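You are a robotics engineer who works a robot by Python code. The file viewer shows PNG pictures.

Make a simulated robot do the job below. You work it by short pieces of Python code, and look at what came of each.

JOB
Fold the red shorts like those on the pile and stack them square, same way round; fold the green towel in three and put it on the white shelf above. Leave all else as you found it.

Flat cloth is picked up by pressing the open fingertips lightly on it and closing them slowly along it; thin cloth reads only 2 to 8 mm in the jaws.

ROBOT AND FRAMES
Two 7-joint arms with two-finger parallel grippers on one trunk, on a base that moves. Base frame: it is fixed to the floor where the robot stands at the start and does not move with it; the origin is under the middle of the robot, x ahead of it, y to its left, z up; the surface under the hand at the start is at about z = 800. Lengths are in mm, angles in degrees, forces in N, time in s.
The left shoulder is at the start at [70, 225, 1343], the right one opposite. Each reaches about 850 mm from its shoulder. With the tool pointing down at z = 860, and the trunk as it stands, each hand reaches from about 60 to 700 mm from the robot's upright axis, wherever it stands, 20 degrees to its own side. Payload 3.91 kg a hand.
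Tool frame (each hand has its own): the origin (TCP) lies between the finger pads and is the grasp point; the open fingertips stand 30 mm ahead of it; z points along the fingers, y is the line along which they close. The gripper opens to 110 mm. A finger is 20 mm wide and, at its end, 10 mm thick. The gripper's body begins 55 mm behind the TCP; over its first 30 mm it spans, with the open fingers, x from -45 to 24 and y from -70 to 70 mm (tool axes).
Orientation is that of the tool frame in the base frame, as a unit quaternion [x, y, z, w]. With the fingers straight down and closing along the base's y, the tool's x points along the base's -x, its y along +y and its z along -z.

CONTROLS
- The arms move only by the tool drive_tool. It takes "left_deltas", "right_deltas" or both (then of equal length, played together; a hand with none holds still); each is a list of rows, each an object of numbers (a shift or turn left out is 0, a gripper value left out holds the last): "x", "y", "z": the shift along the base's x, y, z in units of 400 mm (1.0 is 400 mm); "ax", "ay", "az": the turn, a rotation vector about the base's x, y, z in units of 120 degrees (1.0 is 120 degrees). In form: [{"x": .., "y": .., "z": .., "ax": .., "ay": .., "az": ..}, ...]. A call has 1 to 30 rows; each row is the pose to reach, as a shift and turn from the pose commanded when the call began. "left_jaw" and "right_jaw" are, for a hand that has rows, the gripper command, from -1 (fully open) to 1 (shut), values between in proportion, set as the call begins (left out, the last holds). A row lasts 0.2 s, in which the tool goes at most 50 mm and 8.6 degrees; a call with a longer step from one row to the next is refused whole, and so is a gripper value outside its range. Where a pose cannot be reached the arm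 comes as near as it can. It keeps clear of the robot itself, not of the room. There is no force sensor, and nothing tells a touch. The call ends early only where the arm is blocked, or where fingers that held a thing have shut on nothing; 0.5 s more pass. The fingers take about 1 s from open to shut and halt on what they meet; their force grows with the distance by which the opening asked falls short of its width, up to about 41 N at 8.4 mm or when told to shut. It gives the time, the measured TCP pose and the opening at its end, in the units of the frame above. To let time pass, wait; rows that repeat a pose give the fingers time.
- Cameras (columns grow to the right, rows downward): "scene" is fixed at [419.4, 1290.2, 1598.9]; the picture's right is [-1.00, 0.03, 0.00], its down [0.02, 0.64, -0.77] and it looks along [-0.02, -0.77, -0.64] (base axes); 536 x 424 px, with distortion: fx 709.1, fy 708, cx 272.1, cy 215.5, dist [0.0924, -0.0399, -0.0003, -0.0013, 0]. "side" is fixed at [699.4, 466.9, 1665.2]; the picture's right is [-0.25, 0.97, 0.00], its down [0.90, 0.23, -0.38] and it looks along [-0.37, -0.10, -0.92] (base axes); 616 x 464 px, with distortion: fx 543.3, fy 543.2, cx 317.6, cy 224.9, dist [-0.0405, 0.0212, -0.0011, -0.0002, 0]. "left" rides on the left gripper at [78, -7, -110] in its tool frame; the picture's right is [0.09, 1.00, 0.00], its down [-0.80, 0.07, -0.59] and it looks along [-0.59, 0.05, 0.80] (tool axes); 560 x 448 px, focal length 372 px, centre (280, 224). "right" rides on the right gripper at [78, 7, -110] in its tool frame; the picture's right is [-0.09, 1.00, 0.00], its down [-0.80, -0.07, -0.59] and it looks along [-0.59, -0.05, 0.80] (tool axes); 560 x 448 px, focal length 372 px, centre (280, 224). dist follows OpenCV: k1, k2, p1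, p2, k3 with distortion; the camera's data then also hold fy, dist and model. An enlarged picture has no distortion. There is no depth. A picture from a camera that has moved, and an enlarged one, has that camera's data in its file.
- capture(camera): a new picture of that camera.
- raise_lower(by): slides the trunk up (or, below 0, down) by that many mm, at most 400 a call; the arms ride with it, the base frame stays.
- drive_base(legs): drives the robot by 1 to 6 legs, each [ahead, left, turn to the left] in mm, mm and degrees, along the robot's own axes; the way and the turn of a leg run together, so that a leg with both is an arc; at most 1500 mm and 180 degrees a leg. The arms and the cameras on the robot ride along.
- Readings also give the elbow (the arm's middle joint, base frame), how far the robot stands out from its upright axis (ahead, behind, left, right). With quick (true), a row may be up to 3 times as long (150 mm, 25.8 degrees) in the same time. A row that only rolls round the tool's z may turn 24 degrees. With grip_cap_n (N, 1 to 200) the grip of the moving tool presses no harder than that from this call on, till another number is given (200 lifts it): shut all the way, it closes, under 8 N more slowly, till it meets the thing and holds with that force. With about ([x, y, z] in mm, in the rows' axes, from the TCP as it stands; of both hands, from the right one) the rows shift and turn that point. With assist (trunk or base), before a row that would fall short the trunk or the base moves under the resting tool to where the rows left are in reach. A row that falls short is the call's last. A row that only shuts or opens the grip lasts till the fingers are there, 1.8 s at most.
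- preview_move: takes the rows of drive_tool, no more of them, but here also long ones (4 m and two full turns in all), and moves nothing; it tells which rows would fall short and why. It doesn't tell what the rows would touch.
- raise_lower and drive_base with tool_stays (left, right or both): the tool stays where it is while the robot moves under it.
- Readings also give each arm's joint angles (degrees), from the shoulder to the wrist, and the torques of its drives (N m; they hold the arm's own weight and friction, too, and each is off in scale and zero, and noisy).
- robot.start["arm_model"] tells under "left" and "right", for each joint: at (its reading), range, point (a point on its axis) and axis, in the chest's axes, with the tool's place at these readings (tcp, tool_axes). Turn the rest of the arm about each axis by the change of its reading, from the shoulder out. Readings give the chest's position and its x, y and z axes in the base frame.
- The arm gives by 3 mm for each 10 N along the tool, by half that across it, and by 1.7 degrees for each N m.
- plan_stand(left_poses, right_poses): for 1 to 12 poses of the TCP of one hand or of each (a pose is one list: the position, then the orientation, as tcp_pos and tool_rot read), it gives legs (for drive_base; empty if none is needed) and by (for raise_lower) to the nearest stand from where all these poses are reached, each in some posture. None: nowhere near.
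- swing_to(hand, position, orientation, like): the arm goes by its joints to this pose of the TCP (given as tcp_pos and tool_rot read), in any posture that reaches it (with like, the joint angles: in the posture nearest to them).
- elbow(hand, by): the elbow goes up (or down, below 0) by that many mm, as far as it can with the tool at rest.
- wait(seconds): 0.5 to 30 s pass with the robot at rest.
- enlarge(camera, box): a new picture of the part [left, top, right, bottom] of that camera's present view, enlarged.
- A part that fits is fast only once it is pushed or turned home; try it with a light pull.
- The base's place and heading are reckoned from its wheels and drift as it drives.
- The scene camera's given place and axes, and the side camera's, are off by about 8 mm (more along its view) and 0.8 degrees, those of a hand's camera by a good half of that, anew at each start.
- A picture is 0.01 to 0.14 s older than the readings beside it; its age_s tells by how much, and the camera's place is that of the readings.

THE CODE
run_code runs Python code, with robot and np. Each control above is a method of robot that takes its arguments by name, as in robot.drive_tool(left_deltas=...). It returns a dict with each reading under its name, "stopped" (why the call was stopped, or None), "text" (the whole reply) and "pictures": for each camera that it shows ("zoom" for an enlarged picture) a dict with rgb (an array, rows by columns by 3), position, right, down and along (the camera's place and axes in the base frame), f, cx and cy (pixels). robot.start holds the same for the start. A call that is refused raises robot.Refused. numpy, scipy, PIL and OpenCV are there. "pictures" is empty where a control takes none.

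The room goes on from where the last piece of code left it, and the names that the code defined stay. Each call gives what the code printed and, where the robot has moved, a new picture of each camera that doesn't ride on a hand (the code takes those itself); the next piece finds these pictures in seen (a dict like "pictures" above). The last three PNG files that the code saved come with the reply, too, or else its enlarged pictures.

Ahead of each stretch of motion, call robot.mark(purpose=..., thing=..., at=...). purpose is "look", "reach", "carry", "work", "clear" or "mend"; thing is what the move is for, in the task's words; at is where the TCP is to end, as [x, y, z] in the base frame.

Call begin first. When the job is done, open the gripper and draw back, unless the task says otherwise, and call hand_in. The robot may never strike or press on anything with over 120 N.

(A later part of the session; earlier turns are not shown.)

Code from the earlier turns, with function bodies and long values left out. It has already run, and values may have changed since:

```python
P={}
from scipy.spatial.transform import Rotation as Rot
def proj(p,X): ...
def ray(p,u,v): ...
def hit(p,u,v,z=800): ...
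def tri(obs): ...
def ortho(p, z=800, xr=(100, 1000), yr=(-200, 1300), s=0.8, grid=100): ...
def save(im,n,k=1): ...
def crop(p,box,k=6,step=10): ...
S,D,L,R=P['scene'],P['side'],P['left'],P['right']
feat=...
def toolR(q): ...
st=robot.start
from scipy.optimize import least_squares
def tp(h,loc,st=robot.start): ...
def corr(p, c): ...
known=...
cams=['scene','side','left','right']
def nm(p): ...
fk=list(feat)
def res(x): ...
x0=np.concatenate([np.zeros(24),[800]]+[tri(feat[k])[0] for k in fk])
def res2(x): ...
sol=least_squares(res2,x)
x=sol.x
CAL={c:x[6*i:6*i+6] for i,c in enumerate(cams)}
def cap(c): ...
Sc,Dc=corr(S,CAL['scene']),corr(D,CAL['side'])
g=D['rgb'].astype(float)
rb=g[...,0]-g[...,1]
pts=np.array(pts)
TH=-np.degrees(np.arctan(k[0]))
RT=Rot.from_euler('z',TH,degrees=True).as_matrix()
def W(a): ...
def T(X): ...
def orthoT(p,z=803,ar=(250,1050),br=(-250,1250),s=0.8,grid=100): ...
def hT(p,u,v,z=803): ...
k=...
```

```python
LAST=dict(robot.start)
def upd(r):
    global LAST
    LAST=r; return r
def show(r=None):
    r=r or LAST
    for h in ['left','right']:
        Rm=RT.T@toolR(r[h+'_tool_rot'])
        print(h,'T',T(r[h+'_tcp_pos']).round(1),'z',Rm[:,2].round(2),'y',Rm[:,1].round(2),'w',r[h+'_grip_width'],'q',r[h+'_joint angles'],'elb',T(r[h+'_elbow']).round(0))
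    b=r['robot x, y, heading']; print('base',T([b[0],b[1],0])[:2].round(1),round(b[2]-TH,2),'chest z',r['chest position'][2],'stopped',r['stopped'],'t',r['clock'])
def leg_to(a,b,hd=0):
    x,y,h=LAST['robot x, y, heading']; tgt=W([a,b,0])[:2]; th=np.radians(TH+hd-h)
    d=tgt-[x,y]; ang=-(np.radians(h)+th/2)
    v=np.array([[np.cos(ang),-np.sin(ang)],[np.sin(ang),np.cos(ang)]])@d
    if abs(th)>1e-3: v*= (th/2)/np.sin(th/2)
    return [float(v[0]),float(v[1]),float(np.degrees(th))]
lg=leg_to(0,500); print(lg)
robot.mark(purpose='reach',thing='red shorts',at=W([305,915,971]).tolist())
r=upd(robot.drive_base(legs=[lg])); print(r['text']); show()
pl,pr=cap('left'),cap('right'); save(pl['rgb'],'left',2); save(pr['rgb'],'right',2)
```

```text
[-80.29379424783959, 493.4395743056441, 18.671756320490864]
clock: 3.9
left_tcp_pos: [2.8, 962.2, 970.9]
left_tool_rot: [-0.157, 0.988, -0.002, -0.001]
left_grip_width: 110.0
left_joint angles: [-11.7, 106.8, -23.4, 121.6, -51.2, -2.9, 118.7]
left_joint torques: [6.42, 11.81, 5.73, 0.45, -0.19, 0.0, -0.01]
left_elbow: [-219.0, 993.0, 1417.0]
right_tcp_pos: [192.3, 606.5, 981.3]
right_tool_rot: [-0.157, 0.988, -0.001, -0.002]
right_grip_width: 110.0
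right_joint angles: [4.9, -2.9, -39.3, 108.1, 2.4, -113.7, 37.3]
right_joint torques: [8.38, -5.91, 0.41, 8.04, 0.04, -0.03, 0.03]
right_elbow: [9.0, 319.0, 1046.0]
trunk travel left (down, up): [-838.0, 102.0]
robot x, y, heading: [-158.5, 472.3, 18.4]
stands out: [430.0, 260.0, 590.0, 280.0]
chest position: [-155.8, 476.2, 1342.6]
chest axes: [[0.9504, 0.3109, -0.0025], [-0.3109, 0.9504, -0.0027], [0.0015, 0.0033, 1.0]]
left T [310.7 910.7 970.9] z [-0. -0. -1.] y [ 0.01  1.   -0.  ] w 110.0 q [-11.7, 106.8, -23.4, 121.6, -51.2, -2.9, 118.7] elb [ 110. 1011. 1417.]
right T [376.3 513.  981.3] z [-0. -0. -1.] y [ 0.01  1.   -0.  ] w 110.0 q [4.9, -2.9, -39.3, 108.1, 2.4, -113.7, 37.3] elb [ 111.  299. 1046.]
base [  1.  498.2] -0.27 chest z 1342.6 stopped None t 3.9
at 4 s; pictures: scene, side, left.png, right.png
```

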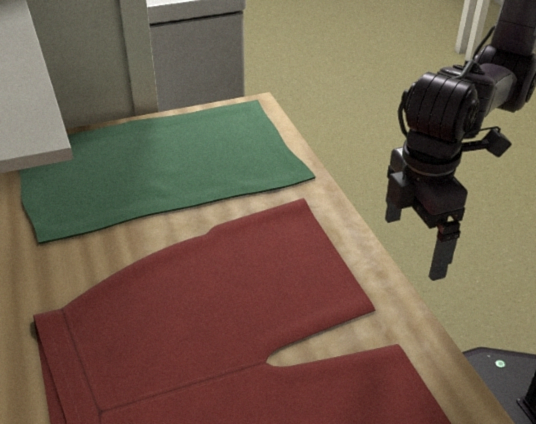

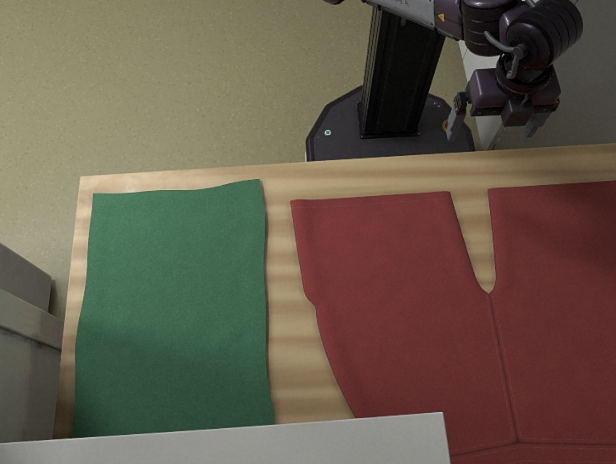

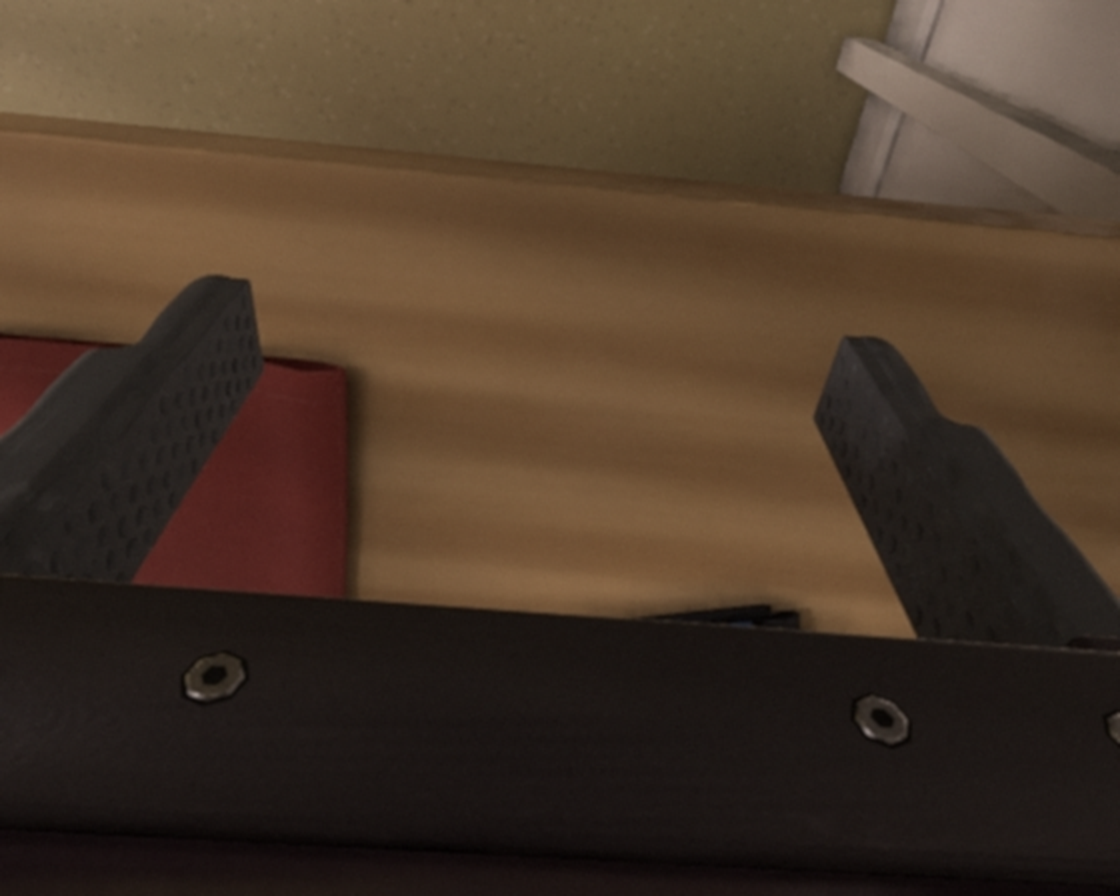

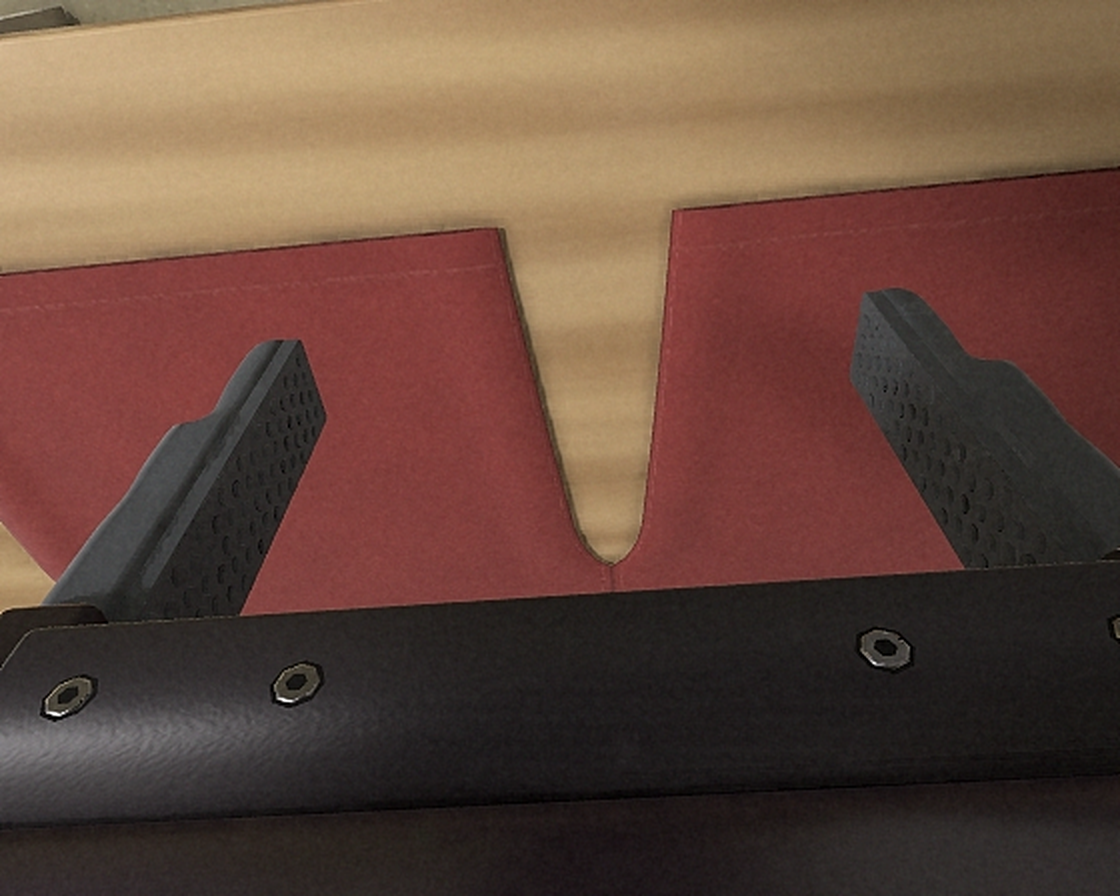

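```python
for n,uv in [('hemRin',(250,114)),('hemLin',(336.5,105)),('crotch',(306,282))]: print(n,hT(pr,*uv))
for n,uv,z in [('hemLout',(172,184),805),('pile',(385,303),830),('pile',(325,309),830),('edge',(0,65),800),('edge',(559,117),800),('leg',(425,25),0),('wall',(447,0),0),('wall',(420,95),0),('floor',(0,55),0)]: print(n,hT(pl,*uv,z=z))
def tool(yaw=0,pitch=0,roll=0):
    # table-frame orientation: down, closing along b; yaw about z; then tip leans toward +a (pitch) and toward +b (roll)
    R0=np.diag([-1.,1,-1])
    return (Rot.from_euler('x',roll,degrees=True)*Rot.from_euler('y',-pitch,degrees=True)*Rot.from_euler('z',yaw,degrees=True)).as_matrix()@R0
CMD={h:(T(LAST[h+'_tcp_pos']),RT.T@toolR(LAST[h+'_tool_rot'])) for h in ['left','right']}
def row(h,p,Rm,ref=None):
    p0,R0=ref or CMD[h]
    d=W(np.asarray(p,float)-p0)/400; rv=W(Rot.from_matrix(Rm@R0.T).as_rotvec(degrees=True))/120
    return dict(x=float(d[0]),y=float(d[1]),z=float(d[2]),ax=float(rv[0]),ay=float(rv[1]),az=float(rv[2]))
from scipy.spatial.transform import Slerp
def path(start,wps,step=45,astep=8,n=None):
    # piecewise-linear waypoints, resampled evenly
    ps=[np.array(start[0],float)]+[np.array(w[0],float) for w in wps]; Rs=[start[1]]+[w[1] for w in wps]
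    c=[0]
    for i in range(1,len(ps)):
        c.append(c[-1]+max(np.linalg.norm(ps[i]-ps[i-1])/step,np.degrees(Rot.from_matrix(Rs[i]@Rs[i-1].T).magnitude())/astep,1e-4))
    N=n or int(np.ceil(c[-1])); c=np.array(c); sl=Slerp(c,Rot.from_matrix(np.array(Rs))); ps=np.array(ps)
    ts=np.minimum(np.linspace(0,c[-1],N+1)[1:],c[-1])
    return [(np.array([np.interp(t,c,ps[:,k]) for k in range(3)]),sl(t).as_matrix()) for t in ts]
def both(wl,wr,**k):
    n=max(len(path(CMD['left'],wl,**k)),len(path(CMD['right'],wr,**k)))
    return path(CMD['left'],wl,n=n),path(CMD['right'],wr,n=n)
def prev(left=None,right=None):
    kw={}
    if left: kw['left_deltas']=[row('left',*w) for w in left]
    if right: kw['right_deltas']=[row('right',*w) for w in right]
    r=robot.preview_move(**kw); print(r['text']); return r
def jaw(w): return float(np.clip(1-w/55,-1,1))
def go(left=None,right=None,lj=None,rj=None,quiet=False,**kw):
    if left: kw['left_deltas']=[row('left',*w) for w in left]
    if right: kw['right_deltas']=[row('right',*w) for w in right]
    if lj is not None: kw['left_jaw']=jaw(lj)
    if rj is not None: kw['right_jaw']=jaw(rj)
    r=upd(robot.drive_tool(**kw))
    for h,pp in (('left',left),('right',right)):
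        if pp:
            CMD[h]=(np.array(pp[-1][0],float),pp[-1][1])
            e=T(r[h+'_tcp_pos'])-CMD[h][0]
            if np.linalg.norm(e)>4: print('!!',h,'err',e.round(1))
    if r['stopped']: print('STOPPED',r['text'])
    if not quiet: show()
    return r
def sync():
    for h in ['left','right']: CMD[h]=(T(LAST[h+'_tcp_pos']),RT.T@toolR(LAST[h+'_tool_rot']))
def mark(p,t,a): robot.mark(purpose=p,thing=t,at=W(a).round(1).tolist())
pp=path(CMD['left'],[([500,980,1080],tool(0,0))]); prev(pp)
```

```text
hemRin [399.8 482.9 803. ]
hemLin [399.4 549.1 803. ]
crotch [584.7 515.1 803. ]
hemLout [399.5 831.7 805. ]
pile [ 496.7 1025.8  830. ]
pile [509.9 971.4 830. ]
edge [318.3 722.  800. ]
edge [ 321.7 1117.8  800. ]
leg [ 364.1 1282.9    0. ]
wall [ 306.1 1319.7    0. ]
wall [ 537.7 1323.6    0. ]
floor [526.8 173.7   0. ]
every row is in reach
at 4 s; pictures: scene, side
```

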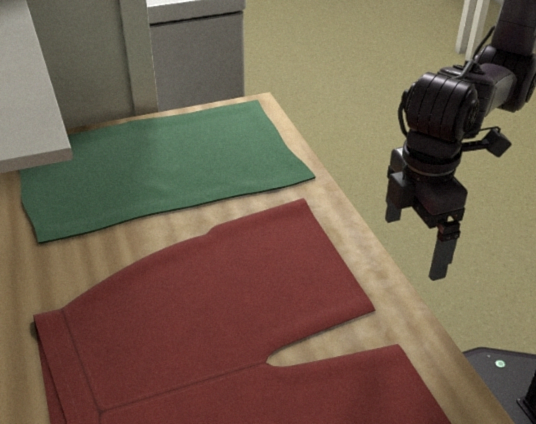

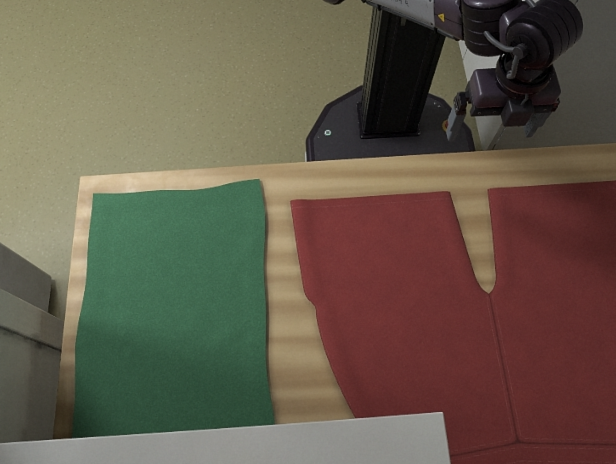

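```python
pp=path(CMD['left'],[([480,1000,1090],tool(0,0))])
mark('look','pile',[480,1000,1090]); go(pp)
pl1=cap('left'); save(pl1['rgb'],'left',2); save(orthoT(pl1,z=825,ar=(350,1000),br=(600,1400),s=1.4,grid=50),'a')
```

```text
left T [ 478.5  999.3 1090.8] z [-0.  0. -1.] y [0. 1. 0.] w 110.0 q [-39.6, 124.1, 13.7, 85.2, -60.9, 27.7, 109.2] elb [ 201.  967. 1463.]
right T [376.2 512.3 981.3] z [-0. -0. -1.] y [ 0.01  1.   -0.  ] w 110.0 q [4.8, -2.8, -39.4, 108.3, 2.4, -113.8, 37.4] elb [ 109.  299. 1046.]
base [  1.  498.2] -0.27 chest z 1342.3 stopped None t 6.3
at 6 s; pictures: scene, side, left.png, a.png
```

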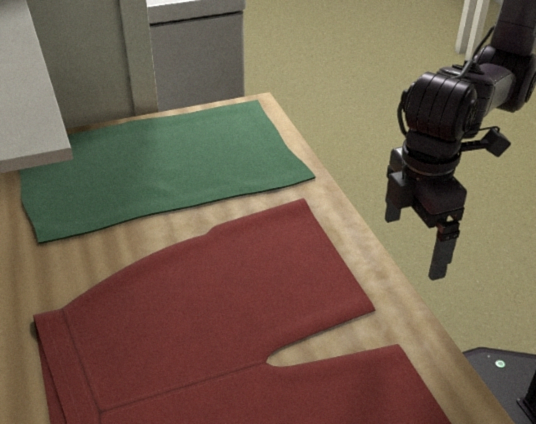

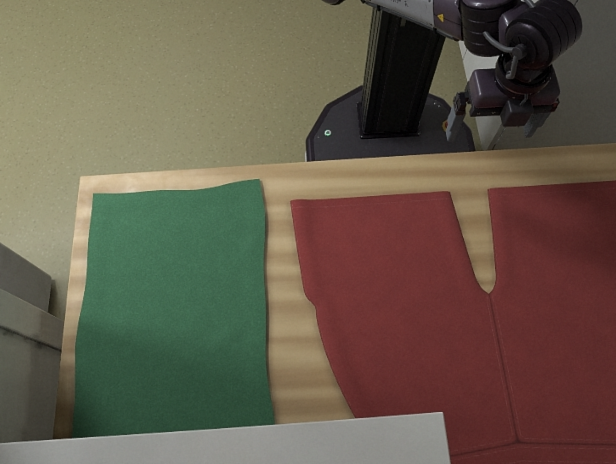

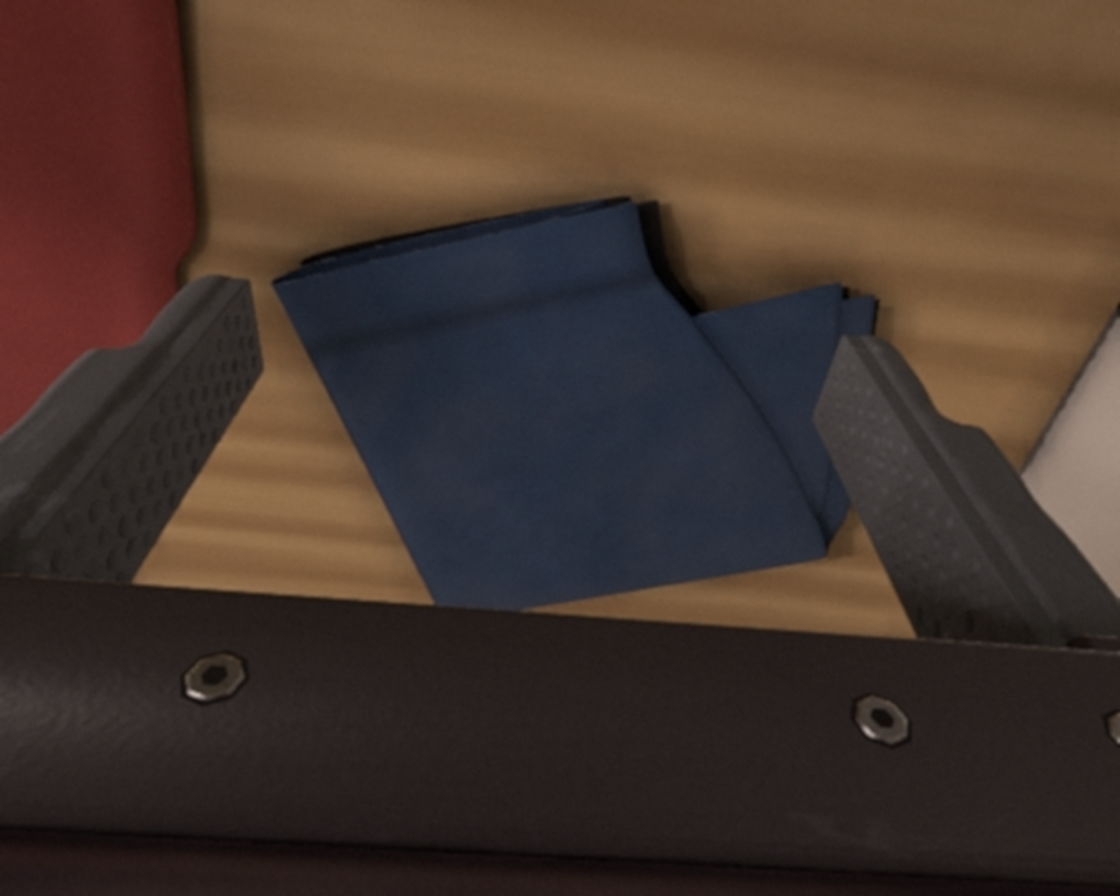

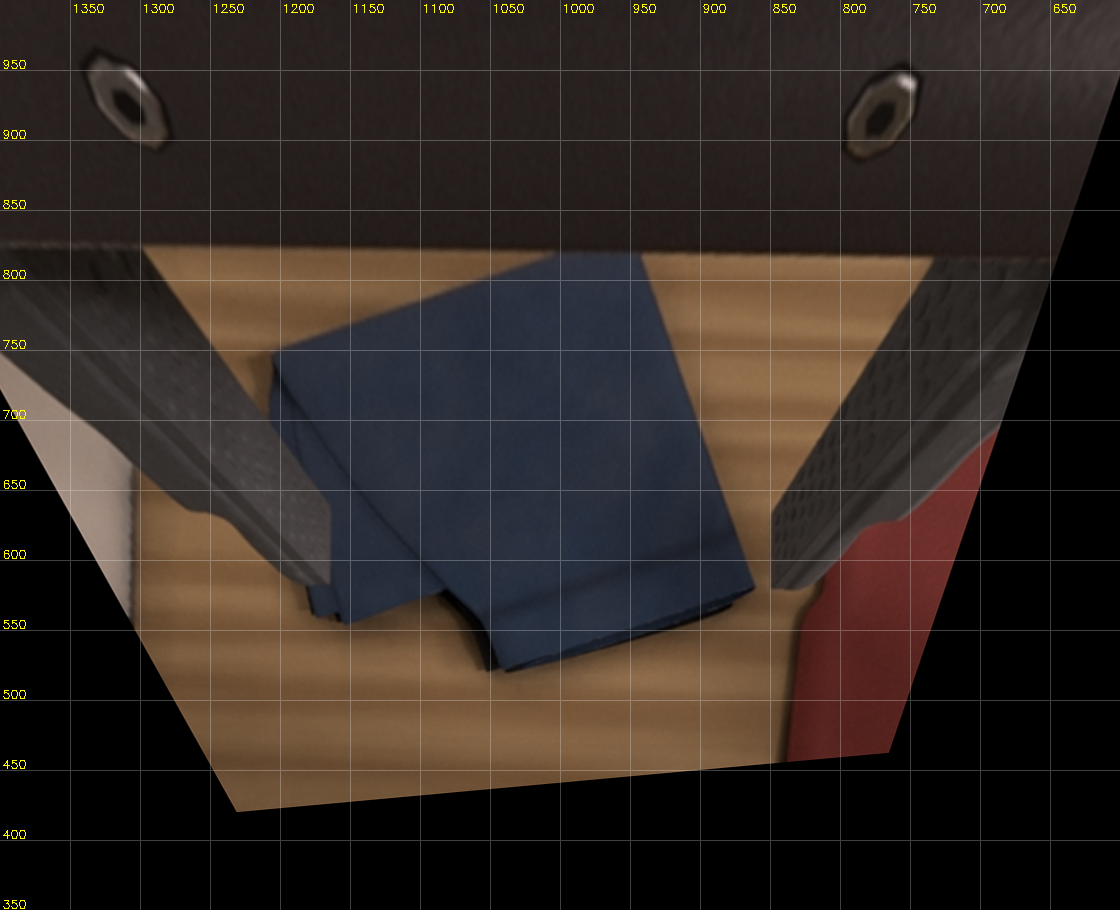

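```python
def zoom(c,box):
    r=robot.enlarge(camera=c,box=list(box)); return corr(r['pictures']['zoom'],CAL[c]) if False else r['pictures']['zoom']
def bright(im,g=0.55): return (255*(im/255.)**g).astype(np.uint8)
za=zoom('left',(120,70,300,214)); zb=zoom('left',(290,80,460,216)); zc=zoom('left',(340,200,460,296))
save(bright(za['rgb']),'a',2);save(bright(zb['rgb']),'b',2)
save(np.vstack([bright(crop(pl,(300,285,420,325),8)),bright(crop(pl1,(230,85,350,125),8)),bright(crop(pl1,(340,230,460,290),8))]),'c')
print({k:v for k,v in za.items() if k!='rgb'})
```

```text
{'position': array([  61.6, 1067.1, 1200.9]), 'right': array([-0.4012,  0.9159,  0.0024]), 'down': array([0.7376, 0.3215, 0.5937]), 'along': array([ 0.5431,  0.24  , -0.8046]), 'f': 1159.0, 'cx': 497.8, 'cy': 479.1, 'age_s': 0.111}
at 6 s; pictures: a.png, b.png, c.png
```

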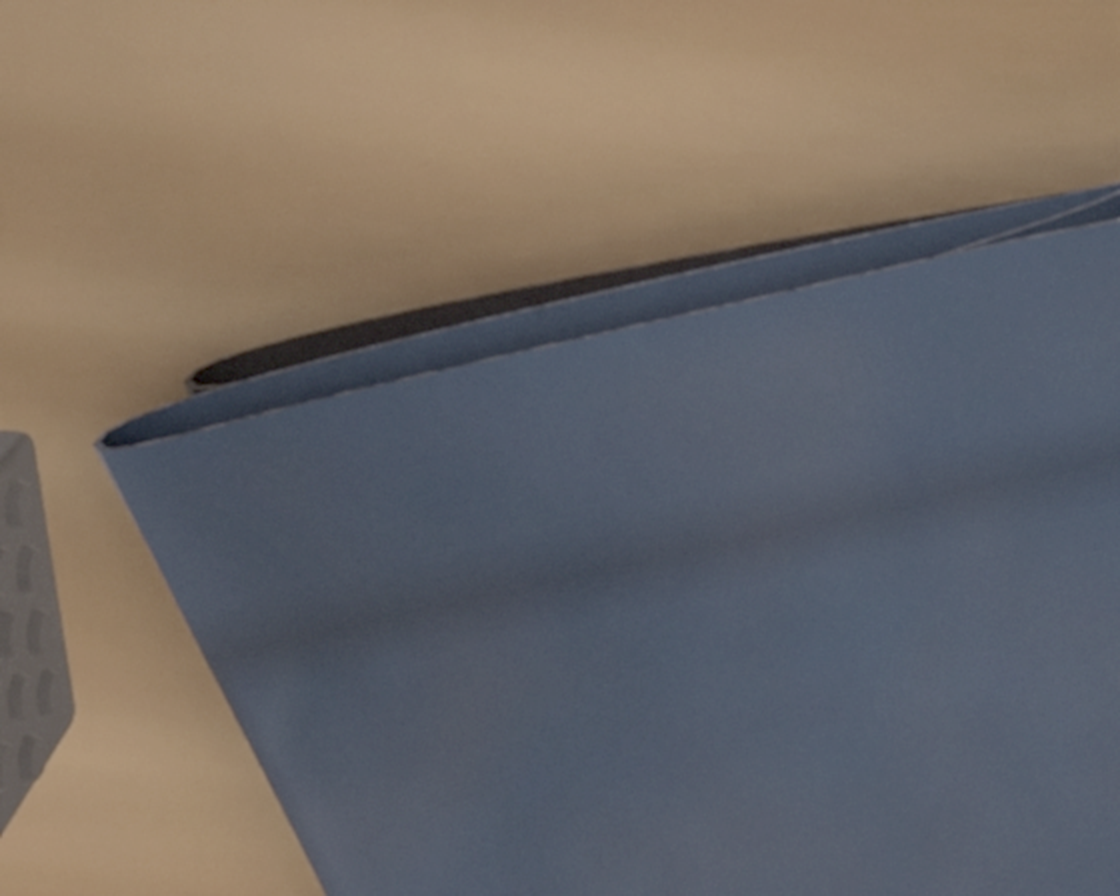

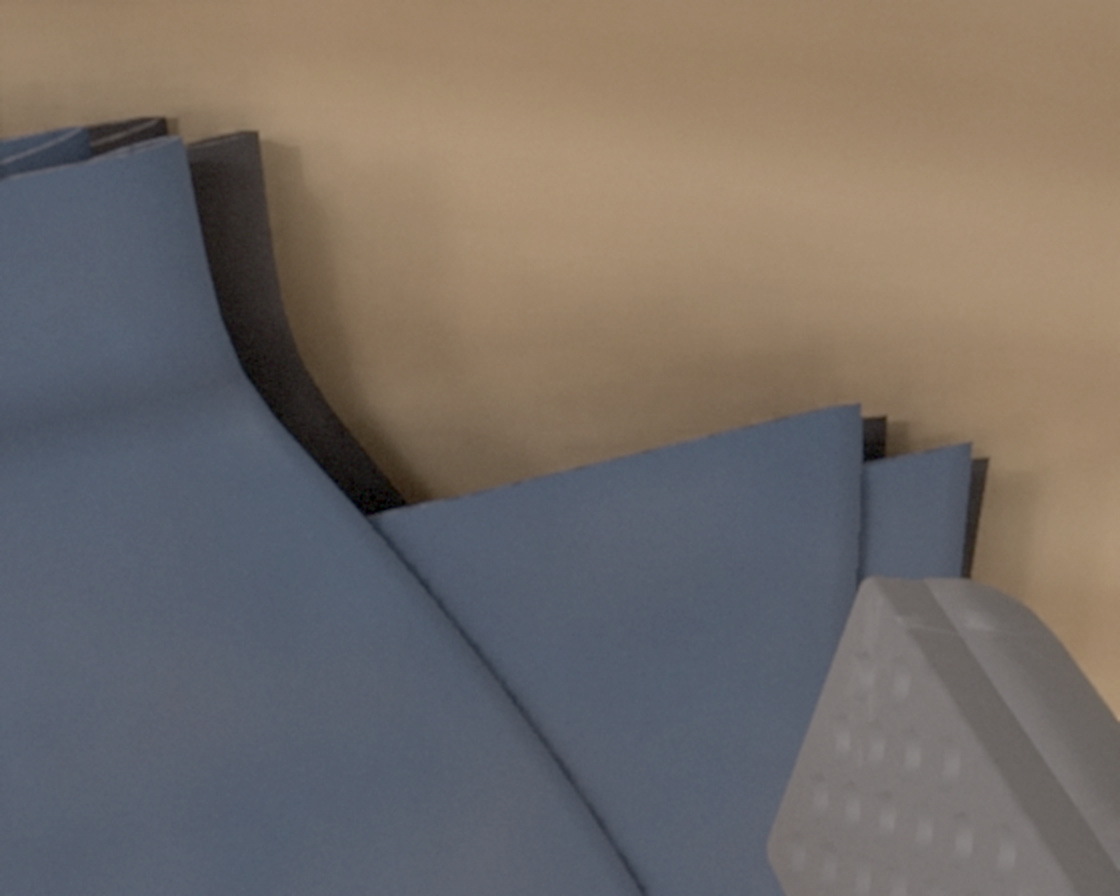

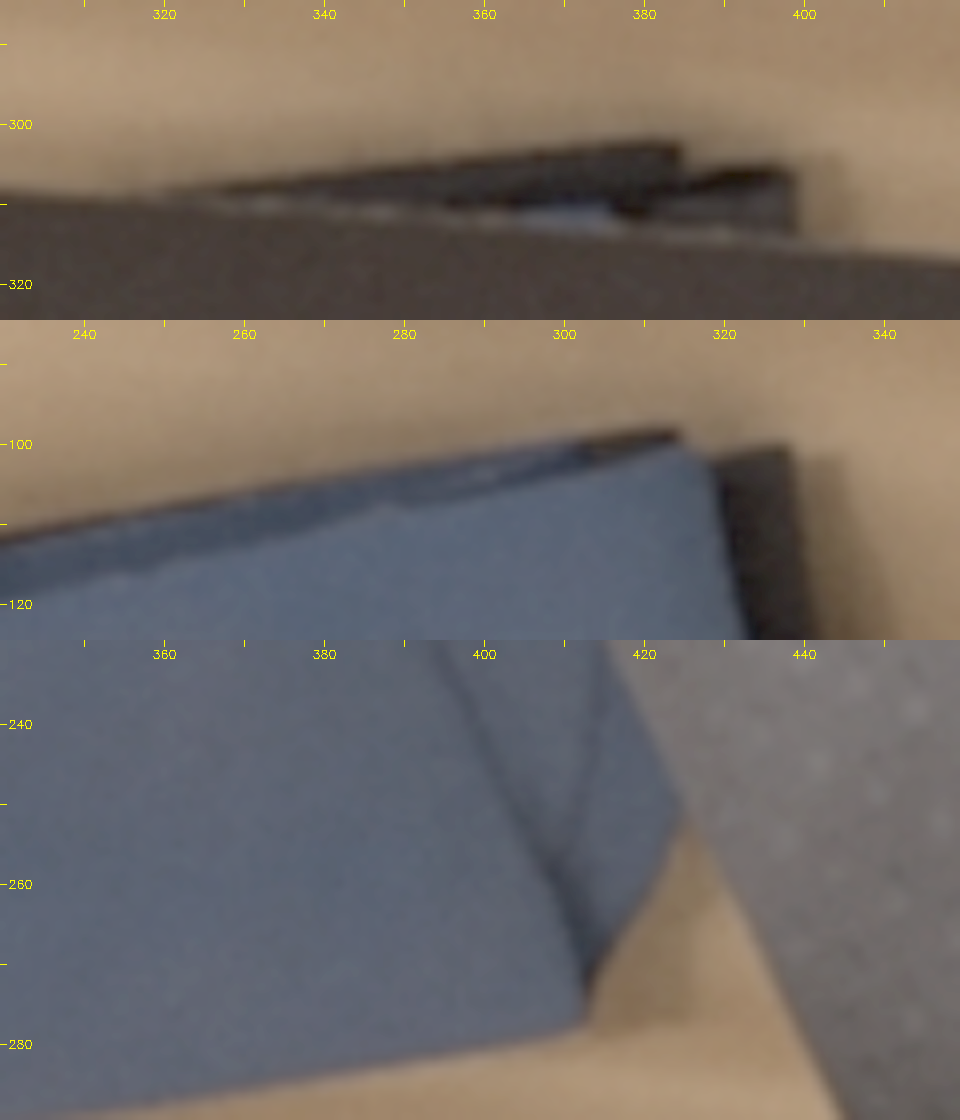

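```python
for n,o in [('blk top',[(pl,398.5,305.5),(pl1,328.3,100.3)]),('blk low',[(pl,384.5,302.5),(pl1,314.5,98)]),('blue low',[(pl,376,310),(pl1,302,99.5)])]:
    X,e=tri(o); print(n,T(X).round(1),e)
for z in (825,840,850):
    print(z)
    for n,uv in [('waist spine',(136.5,141)),('waist side',(317,101)),('fold side',(413,278)),('spine pt',(218,302)),('fold pt',(262,304)),('hem1',(420.5,142)),('hem2',(437.5,148)),('hem in',(347,158))]: print('  ',n,hT(pl1,*uv,z=z))
save(bright(zc['rgb']),'a',2)
save(bright(orthoT(pl1,z=840,ar=(480,860),br=(800,1250),s=2.4,grid=50),0.7),'b')
```

```text
blk top [ 528.3 1055.4  802.7] [[1.1, -0.3], [-1.1, 0.4]]
blk low [ 528.2 1041.2  799.8] [[1.1, -0.3], [-1.1, 0.4]]
blue low [ 526.5 1028.2  812.7] [[0.3, -0.1], [-0.3, 0.1]]
825
   waist spine [580.5 862.1 825. ]
   waist side [ 522.5 1042.1  825. ]
   fold side [ 747.5 1207.   825. ]
   spine pt [819.  944.3 825. ]
   fold pt [ 817.6 1007.   825. ]
   hem1 [ 555.  1155.5  825. ]
   hem2 [ 559.9 1175.3  825. ]
   hem in [ 579.8 1083.   825. ]
840
   waist spine [573.3 867.6 840. ]
   waist side [ 517.8 1040.1  840. ]
   fold side [ 733.4 1198.2  840. ]
   spine pt [801.9 946.4 840. ]
   fold pt [ 800.6 1006.5  840. ]
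   hem1 [ 548.9 1148.8  840. ]
   hem2 [ 553.6 1167.9  840. ]
   hem in [ 572.7 1079.4  840. ]
850
   waist spine [568.5 871.3 850. ]
   waist side [ 514.6 1038.8  850. ]
   fold side [ 724.  1192.3  850. ]
   spine pt [790.6 947.8 850. ]
   fold pt [ 789.2 1006.2  850. ]
   hem1 [ 544.8 1144.4  850. ]
   hem2 [ 549.4 1162.9  850. ]
   hem in [ 568. 1077.  850.]
at 6 s; pictures: a.png, b.png
```

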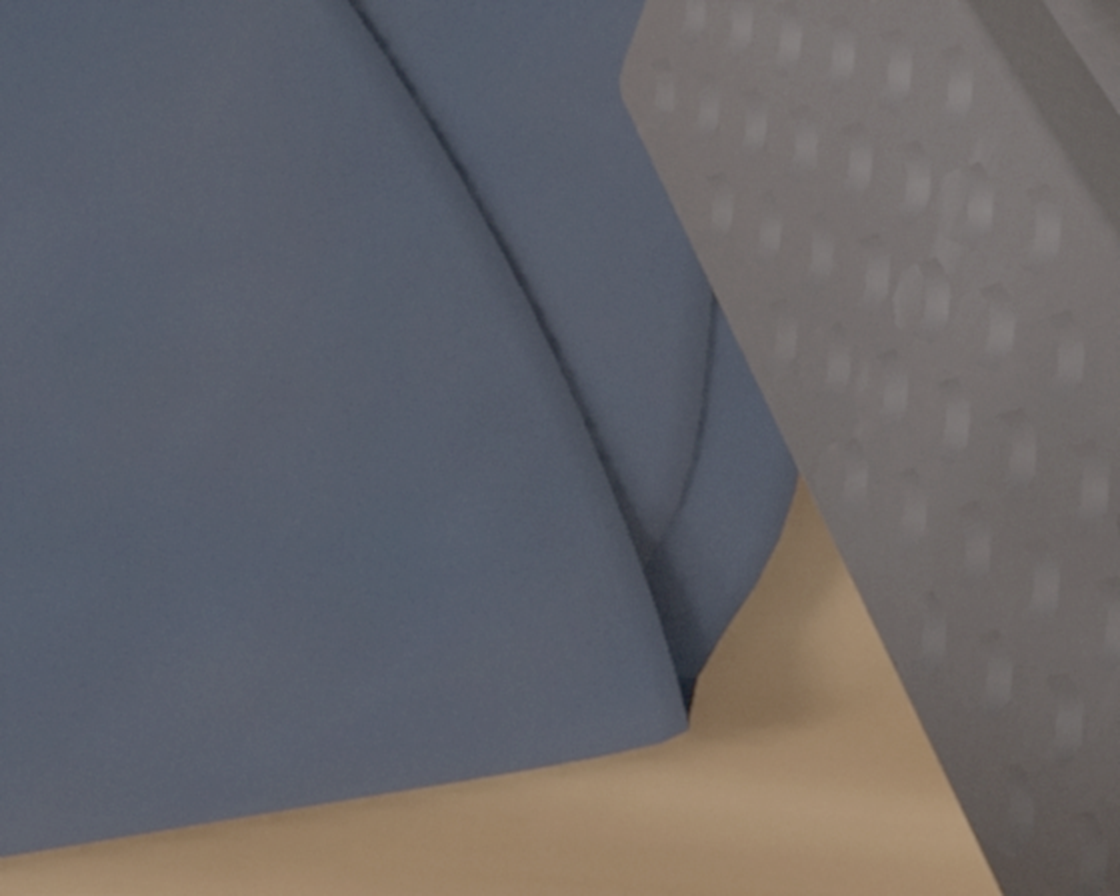

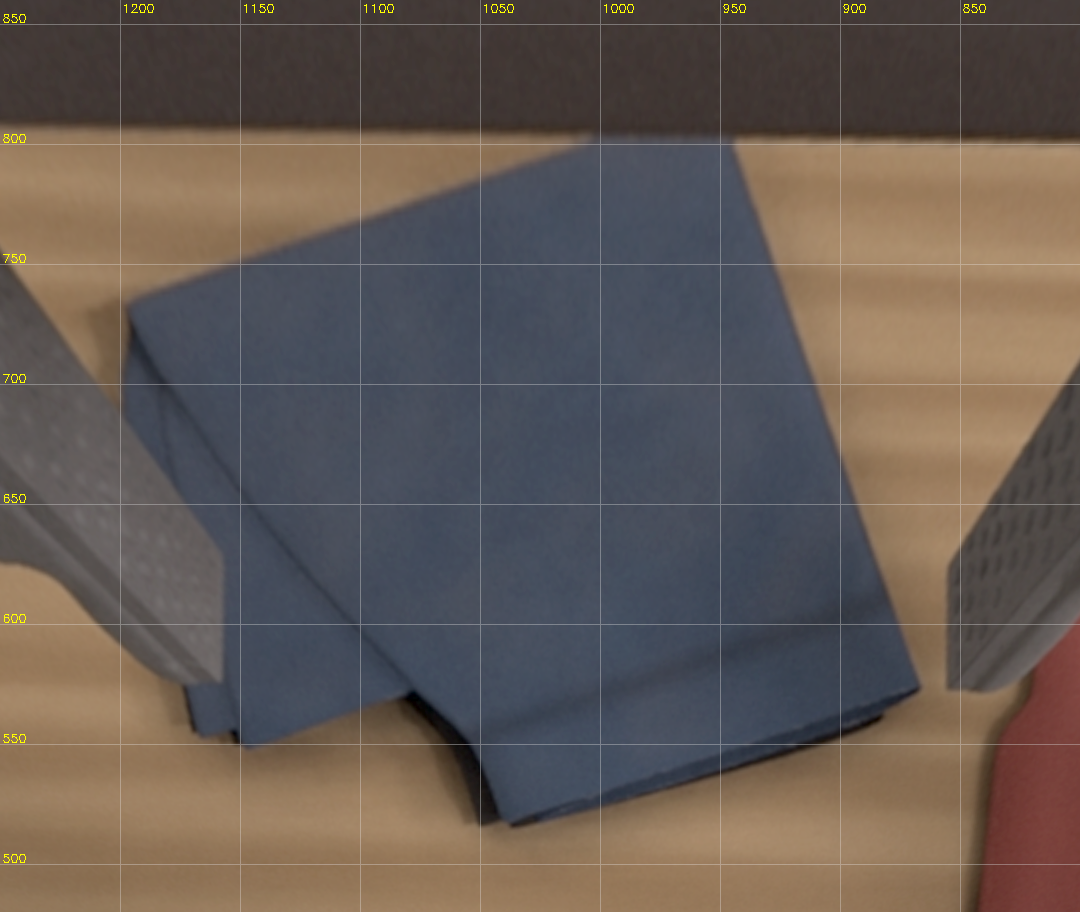

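```python
Dn=cap('side'); Sn=cap('scene')
save(crop(Dn,(290,0,616,170),3.5),'a')
for n,uv,zs in [('col front L',(416,137),(200,250,300)),('col front R',(360,133),(200,250,300)),('base R',(305,152),(200,250)),('base rear',(362,86),(200,250))]:
    print(n,[hT(Dn,*uv,z=z) for z in zs])
def baseT():
    b=LAST['robot x, y, heading']; p=T([b[0],b[1],0]); return p[0],p[1],b[2]-TH,LAST['chest position'][2]
def virt(wps,B):
    a,b,h,z=baseT(); Rz=Rot.from_euler('z',h-B[2],degrees=True).as_matrix()
    return [(Rz@(np.array(p,float)-[B[0],B[1],B[3]])+[a,b,z],Rz@Rm) for p,Rm in wps]
def vprev(l,r,B):
    return prev(virt(l,B) if l else None,virt(r,B) if r else None)
B1=(180,440,0,1243)
Lw=[([680,600,950],tool(0,35)),([844,346,880],tool(0,45)),([844,346,827],tool(0,45)),([844,420,960],tool(0,45))]
Rw=[([480,330,930],tool(0,0)),([425,233,880],tool(0,0)),([425,233,829],tool(0,0)),([425,420,1060],tool(0,0))]
r=vprev(Lw,Rw,B1); print(r.keys())
Lw2=Lw+[([844,460,900],tool(0,45)),([844,470,835],tool(0,45))]
Rw2=Rw+[([425,520,950],tool(0,0)),([425,580,835],tool(0,0))]
r=vprev(Lw2,Rw2,B1)
```

```text
col front L [array([-76.2, 591.4, 200. ]), array([-46. , 578.6, 250. ]), array([-15.9, 565.8, 300. ])]
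col front R [array([-102.9,  417.4,  200. ]), array([-71.9, 410.5, 250. ]), array([-40.8, 403.7, 300. ])]
base R [array([-46.7, 240.6, 200. ]), array([-17.5, 239.8, 250. ])]
base rear [array([-281.3,  442.4,  200. ]), array([-244.2,  434.7,  250. ])]
left hand would fall short: row 2, 3, 4 (row 2: joint 1, 2 at its end (1 is at the shoulder); short by 289.0 mm and 10.0 degrees; another posture of the arm reaches the last pose; with assist the robot looks for a place from which the rows are in reach)
right hand would fall short: row 1, 2, 3, 4 (row 1: joint 6 at its end (1 is at the shoulder); short by 130.0 mm and 0.0 degrees; the last pose is in reach with the trunk moved by -200.0 mm; with assist the robot looks for a place from which the rows are in reach)
dict_keys(['stopped', 'text', 'left hand would fall short', 'right hand would fall short', 'pictures'])
left hand would fall short: row 2, 3, 4, 5, 6 (row 2: joint 1, 2 at its end (1 is at the shoulder); short by 289.0 mm and 10.0 degrees; another posture of the arm reaches the last pose; with assist the robot looks for a place from which the rows are in reach)
right hand would fall short: row 1, 2, 3, 4, 5, 6 (row 1: joint 6 at its end (1 is at the shoulder); short by 130.0 mm and 0.0 degrees; another posture of the arm reaches the last pose; with assist the robot looks for a place from which the rows are in reach)
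at 6 s; pictures: scene, side, a.png
```

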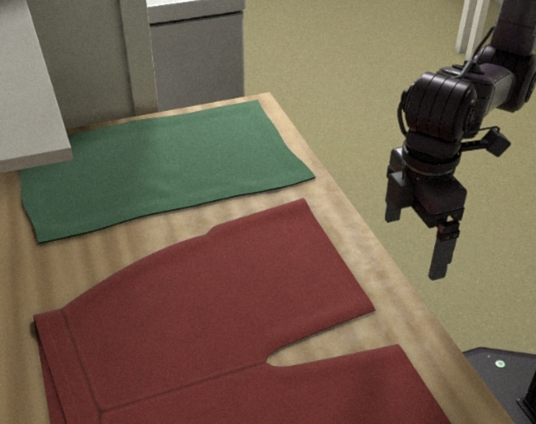

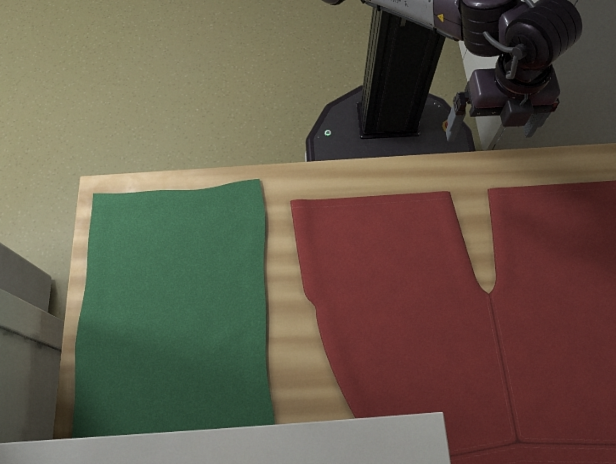

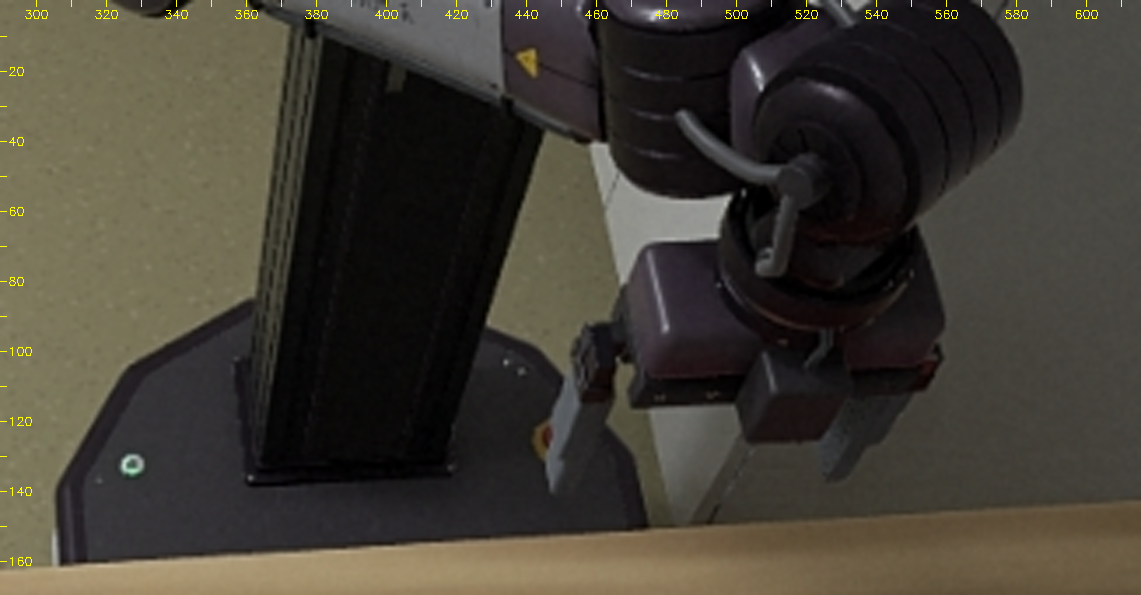

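```python
AM=robot.start['arm_model']
def rotm(ax,t):
    x,y,z=ax; K=np.array([[0,-z,y],[z,0,-x],[-y,x,0]]); return np.eye(3)+np.sin(t)*K+(1-np.cos(t))*K@K
MD={h:dict(at=np.array(AM[h]['at']),pt=np.array(AM[h]['point']),ax=np.array([np.array(a)/np.linalg.norm(a) for a in AM[h]['axis']]),tcp=np.array(AM[h]['tcp']),R=Rot.from_matrix(np.array(AM[h]['tool_axes']).T).as_matrix(),rng=np.array(AM[h]['range'])) for h in AM}
def fk_(h,q):
    m=MD[h]; Rm=np.eye(3); t=np.zeros(3); pts=[];axs=[]
    for i in range(7):
        pts.append(Rm@m['pt'][i]+t); axs.append(Rm@m['ax'][i])
        Ri=rotm(m['ax'][i],np.radians(q[i]-m['at'][i])); t=t+Rm@(m['pt'][i]-Ri@m['pt'][i]); Rm=Rm@Ri
    return Rm@m['tcp']+t,Rm@m['R'],np.array(pts),np.array(axs)
def B2(B): return Rot.from_euler('z',B[2],degrees=True).as_matrix(),np.array([B[0]+5,B[1]+1,B[3]])
def fkT(h,q,B):
    Rb,tb=B2(B); p,Rm,pts,_=fk_(h,q); return Rb@p+tb,Rb@Rm,pts@Rb.T+tb
def ik(h,p,Rm,B,q0,it=60,center=0.0):
    Rb,tb=B2(B); p=Rb.T@(np.array(p,float)-tb); Rm=Rb.T@Rm; q=np.array(q0,float); lo,hi=MD[h]['rng'].T
    for k in range(it):
        pc,Rc,pts,axs=fk_(h,q); e=np.r_[(p-pc)/300,Rot.from_matrix(Rm@Rc.T).as_rotvec()]
        if np.linalg.norm(e)<1e-3 and (center==0 or k>12): break
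        J=np.vstack([np.cross(axs,pc-pts).T/300,axs.T]); Jp=J.T@np.linalg.inv(J@J.T+1e-3*np.eye(6)); dq=Jp@e
        if center and k<it-15:
            s=(q-(lo+hi)/2)/((hi-lo)/2); g=-s**5*center; g[3]=0; dq+=(np.eye(7)-np.linalg.pinv(J)@J)@g
        dq*=min(1,0.3/max(abs(dq).max(),1e-9)); q=np.clip(q+np.degrees(dq),lo,hi)
    pc,Rc,_,_=fk_(h,q)
    return q,np.linalg.norm(p-pc)+5*np.degrees(Rot.from_matrix(Rm@Rc.T).magnitude())
def margin(h,q):
    lo,hi=MD[h]['rng'].T; return np.minimum(q-lo,hi-q).min()
rg=np.random.default_rng(0)
def sols(h,p,Rm,B,n=40):
    lo,hi=MD[h]['rng'].T; out=[]
    for i in range(n):
        q,e=ik(h,p,Rm,B,rg.uniform(lo,hi)*0.8)
        if e<2 and all(abs(q-o).max()>12 for o in out): out.append(q)
    return sorted(out,key=lambda q:q[2])
def lst(h,p,Rm,B,n=50):
    print(h,p)
    for q in sols(h,p,Rm,B,n): print('   ',q.round(0),'m',round(margin(h,q)),'elb',fkT(h,q,B)[2][3].round(0))
for h in ['left','right']: print(fkT(h,LAST[h+'_joint angles'],baseT())[0],T(LAST[h+'_tcp_pos']))
B1=(180,440,0,1243);Be=(180,640,0,1243)
lst('left',[844,346,827],tool(0,45),B1); lst('left',[844,660,835],tool(0,45),Be)
lst('right',[425,233,829],tool(0,0),B1); lst('right',[425,420,1060],tool(0,0),B1); lst('right',[425,770,835],tool(0,0),Be)
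```

```text
[ 473.88174098  998.52240342 1095.49628535] [ 478.50753603  999.30281095 1090.8       ]
[375.18352066 511.42272479 983.64597706] [376.21810738 512.31956402 981.3       ]
left [844, 346, 827]
    [  74.  -16. -118.   38.  -38.  -30.  144.] m 7 elb [ 522.  565. 1155.]
    [ 66. -10. -99.  40. -31. -42. 122.] m 13 elb [ 518.  593. 1123.]
    [ 60.  -7. -88.  43. -23. -48. 106.] m 16 elb [ 509.  605. 1100.]
    [ 52.  -7. -74.  45.  -8. -53.  81.] m 16 elb [ 488.  610. 1065.]
    [ 47.  -8. -66.  46.   3. -54.  65.] m 15 elb [ 472.  603. 1048.]
    [ 40. -13. -55.  44.  18. -51.  41.] m 10 elb [ 448.  579. 1032.]
left [844, 660, 835]
    [ 52.  15. -75.  67. -18. -53.  90.] m 38 elb [ 487.  923. 1067.]
    [ 43.  13. -64.  68.  -7. -55.  70.] m 36 elb [ 462.  913. 1035.]
    [ 36.   9. -54.  68.   3. -55.  52.] m 32 elb [ 438.  893. 1010.]
    [ 31.   4. -46.  67.  12. -54.  36.] m 27 elb [420. 871. 995.]
    [ 26.  -4. -35.  66.  22. -51.  15.] m 19 elb [397. 830. 983.]
    [ 23. -11. -26.  65.  28. -46.   1.] m 12 elb [384. 797. 982.]
    [ 21. -23. -11.  65.  33. -38. -21.] m 0 elb [370. 743. 995.]
right [425, 233, 829]
    [  81.   59. -122.  135.  -63.  -30.  160.] m 9 elb [ 418.  -35. 1206.]
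    [ 50.  63. -87. 134. -77. -35. 155.] m 7 elb [ 369.  -46. 1146.]
    [ 32.  62. -67. 133. -84. -38. 154.] m 0 elb [ 343.  -43. 1113.]
    [ -15.   41.  -46.  133.   84. -105.  -26.] m 0 elb [ 204.   27. 1012.]
    [ -28.   31.  -31.  135.   62. -100.  -20.] m 9 elb [ 143.   67. 1004.]
    [-41.  10. -10. 137.  14. -95.   0.] m 7 elb [  73.  163. 1006.]
    [-42.   5.  -5. 137.   1. -95.   6.] m 7 elb [  67.  190. 1007.]
    [-41.  -9.   6. 137. -31. -96.  20.] m 7 elb [  74.  258. 1005.]
    [-38. -17.  12. 136. -47. -98.  27.] m 6 elb [  90.  296. 1003.]
    [-35. -23.  17. 135. -60. -99.  32.] m 0 elb [ 109.  325. 1003.]
right [425, 420, 1060]
    [ 159.    6. -120.  139.  -25.   33. -136.] m 5 elb [ 366.  198. 1520.]
    [ 110.   16.  -85.  136.  -82.   21. -148.] m 2 elb [ 526.  150. 1348.]
right [425, 770, 835]
    [  93.  -23. -120.   96.  -58.    0. -152.] m 0 elb [ 521.  546. 1250.]
    [  67.  -13. -102.   90.  -84.  -22. -165.] m 0 elb [ 516.  501. 1130.]
    [  23.   -5.  -90.   94.   70. -115.   21.] m 0 elb [370. 461. 971.]
    [  14.   -3.  -80.   98.   47. -109.   35.] m 6 elb [330. 450. 955.]
    [   5.   -3.  -69.  101.   15. -106.   55.] m 9 elb [288. 448. 946.]
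    [  -0.   -5.  -60.  101.  -10. -106.   70.] m 9 elb [261. 460. 946.]
    [ -11.  -22.  -39.   94.  -71. -115.  107.] m 0 elb [215. 536. 971.]
at 6 s; pictures: none, as the robot has not moved
```

```python
import time
def segd(p1,q1,p2,q2):
    t=np.linspace(0,1,7)[:,None]; A=p1+t*(q1-p1); d=q2-p2
    s=np.clip(((A-p2)@d)/max(d@d,1e-9),0,1)[:,None]; return np.linalg.norm(A-(p2+s*d),axis=1).min()
def caps(h,q,B):
    p,Rm,pts=fkT(h,q,B); f=lambda v:p+Rm@np.array(v,float)
    return [(pts[1],pts[3],58),(pts[3],pts[4],50),(pts[4],pts[5],48),(pts[5],f([0,0,-90]),48),(f([-8,-45,-80]),f([-8,45,-80]),38),(f([40,0,-125]),f([85,0,-115]),22),(f([0,0,-55]),f([0,0,15]),20)]
def clear(ql,qr,B):
    return min(segd(a,b,c,d)-r-s for a,b,r in caps('left',ql,B) for c,d,s in caps('right',qr,B))
def track(h,wps,q0,center=0.15):
    qs=[];q=q0;em=0
    for p,Rm,B in wps:
        q,e=ik(h,p,Rm,B,q,it=40,center=center); qs.append(q); em=max(em,e)
    return qs,em
def lerpw(ws,n=2):
    out=[ws[0]]
    for (p0,R0,B0),(p1,R1,B1) in zip(ws,ws[1:]):
        sl=Slerp([0,1],Rot.from_matrix([R0,R1]))
        for t in np.arange(1,n+1)/n: out.append((np.array(p0)*(1-t)+np.array(p1)*t,sl(t).as_matrix(),tuple(np.array(B0)*(1-t)+np.array(B1)*t)))
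    return out
def best(h,ws,n=14,k=3):
    out=[]
    for q0 in sols(h,*ws[0],n=n):
        qs,e=track(h,ws,q0)
        if e<3: out.append((min(margin(h,q) for q in qs),qs))
    out.sort(key=lambda t:-t[0]); return out[:k]
t0=time.time()
for (a,b,hd,z) in [(130,400,0,1243),(130,420,-15,1280),(150,420,-10,1300)]:
    B0=(a,b,hd,z);B1=(a,b+200,hd,z)
    for yaw in (0,180):
        Rm=tool(yaw,45); ws=lerpw([([844,370,827],Rm,B0),([844,415,925],Rm,B0),([844,615,925],Rm,B1),([844,680,835],Rm,B1)],1)
        o=best('left',ws,k=1); print(B0,'L',yaw,[(round(m),qs[0].round(0),qs[-1].round(0)) for m,qs in o])
    for yaw,pit in [(0,0),(0,25),(180,0),(180,25),(90,0),(-90,0)]:
        Rm=tool(yaw,pit); ws=lerpw([([425,258,829],Rm,B0),([425,415,1020],Rm,B0),([425,615,1020],Rm,B1),([425,790,835],Rm,B1)],2)
        o=best('right',ws,k=1); print(B0,'R',yaw,pit,[(round(m),qs[0].round(0),qs[-1].round(0)) for m,qs in o])
print(time.time()-t0)
```

```text
(130, 400, 0, 1243) L 0 [(20, array([ 59.,  -3., -80.,  38., -18., -42.,  92.]), array([ 54.,  17., -72.,  58., -19., -43.,  85.]))]
(130, 400, 0, 1243) L 180 [(20, array([ 58.,  -3., -78.,  38., -17., -42., -90.]), array([ 58.,  17., -78.,  57., -22., -41., -87.]))]
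(130, 400, 0, 1243) R 0 0 []
(130, 400, 0, 1243) R 0 25 []
(130, 400, 0, 1243) R 180 0 []
(130, 400, 0, 1243) R 180 25 []
(130, 400, 0, 1243) R 90 0 []
(130, 400, 0, 1243) R -90 0 []
(130, 420, -15, 1280) L 0 [(40, array([ 51.,  17., -74.,  53., -13., -48.,  94.]), array([ 43.,  34., -65.,  69., -13., -46.,  87.]))]
(130, 420, -15, 1280) L 180 [(40, array([ 58.,  17., -86.,  52., -21., -45., -71.]), array([ 54.,  36., -83.,  68., -19., -43., -75.]))]
(130, 420, -15, 1280) R 0 0 []
(130, 420, -15, 1280) R 0 25 [(1, array([ -5.,  40., -52., 123.,  -1., -69.,  49.]), array([ 24., -13., -94.,  81.,   1., -87.,  80.]))]
(130, 420, -15, 1280) R 180 0 []
(130, 420, -15, 1280) R 180 25 [(1, array([  -5.,   40.,  -52.,  123.,   -1.,  -69., -131.]), array([ 24., -13., -92.,  80., -13., -87., -89.]))]
(130, 420, -15, 1280) R 90 0 []
(130, 420, -15, 1280) R -90 0 []
(150, 420, -10, 1300) L 0 [(32, array([ 52.,   9., -79.,  47., -11., -46.,  93.]), array([ 45.,  28., -71.,  65., -10., -45.,  86.]))]
(150, 420, -10, 1300) L 180 [(32, array([ 52.,   9., -79.,  47., -11., -46., -87.]), array([ 50.,  28., -79.,  65., -13., -44., -85.]))]
(150, 420, -10, 1300) R 0 0 []
(150, 420, -10, 1300) R 0 25 [(2, array([  0.,  50., -66., 124.,   9., -66.,  57.]), array([ 24.,  -9., -96.,  82.,   2., -87.,  85.]))]
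(150, 420, -10, 1300) R 180 0 []
(150, 420, -10, 1300) R 180 25 [(2, array([  -2.,   49.,  -63.,  124.,   11.,  -66., -127.]), array([ 25.,  -9., -94.,  82.,  -9., -87., -86.]))]
(150, 420, -10, 1300) R 90 0 []
(150, 420, -10, 1300) R -90 0 []
6.308336496353149
at 6 s; pictures: none, as the robot has not moved
```

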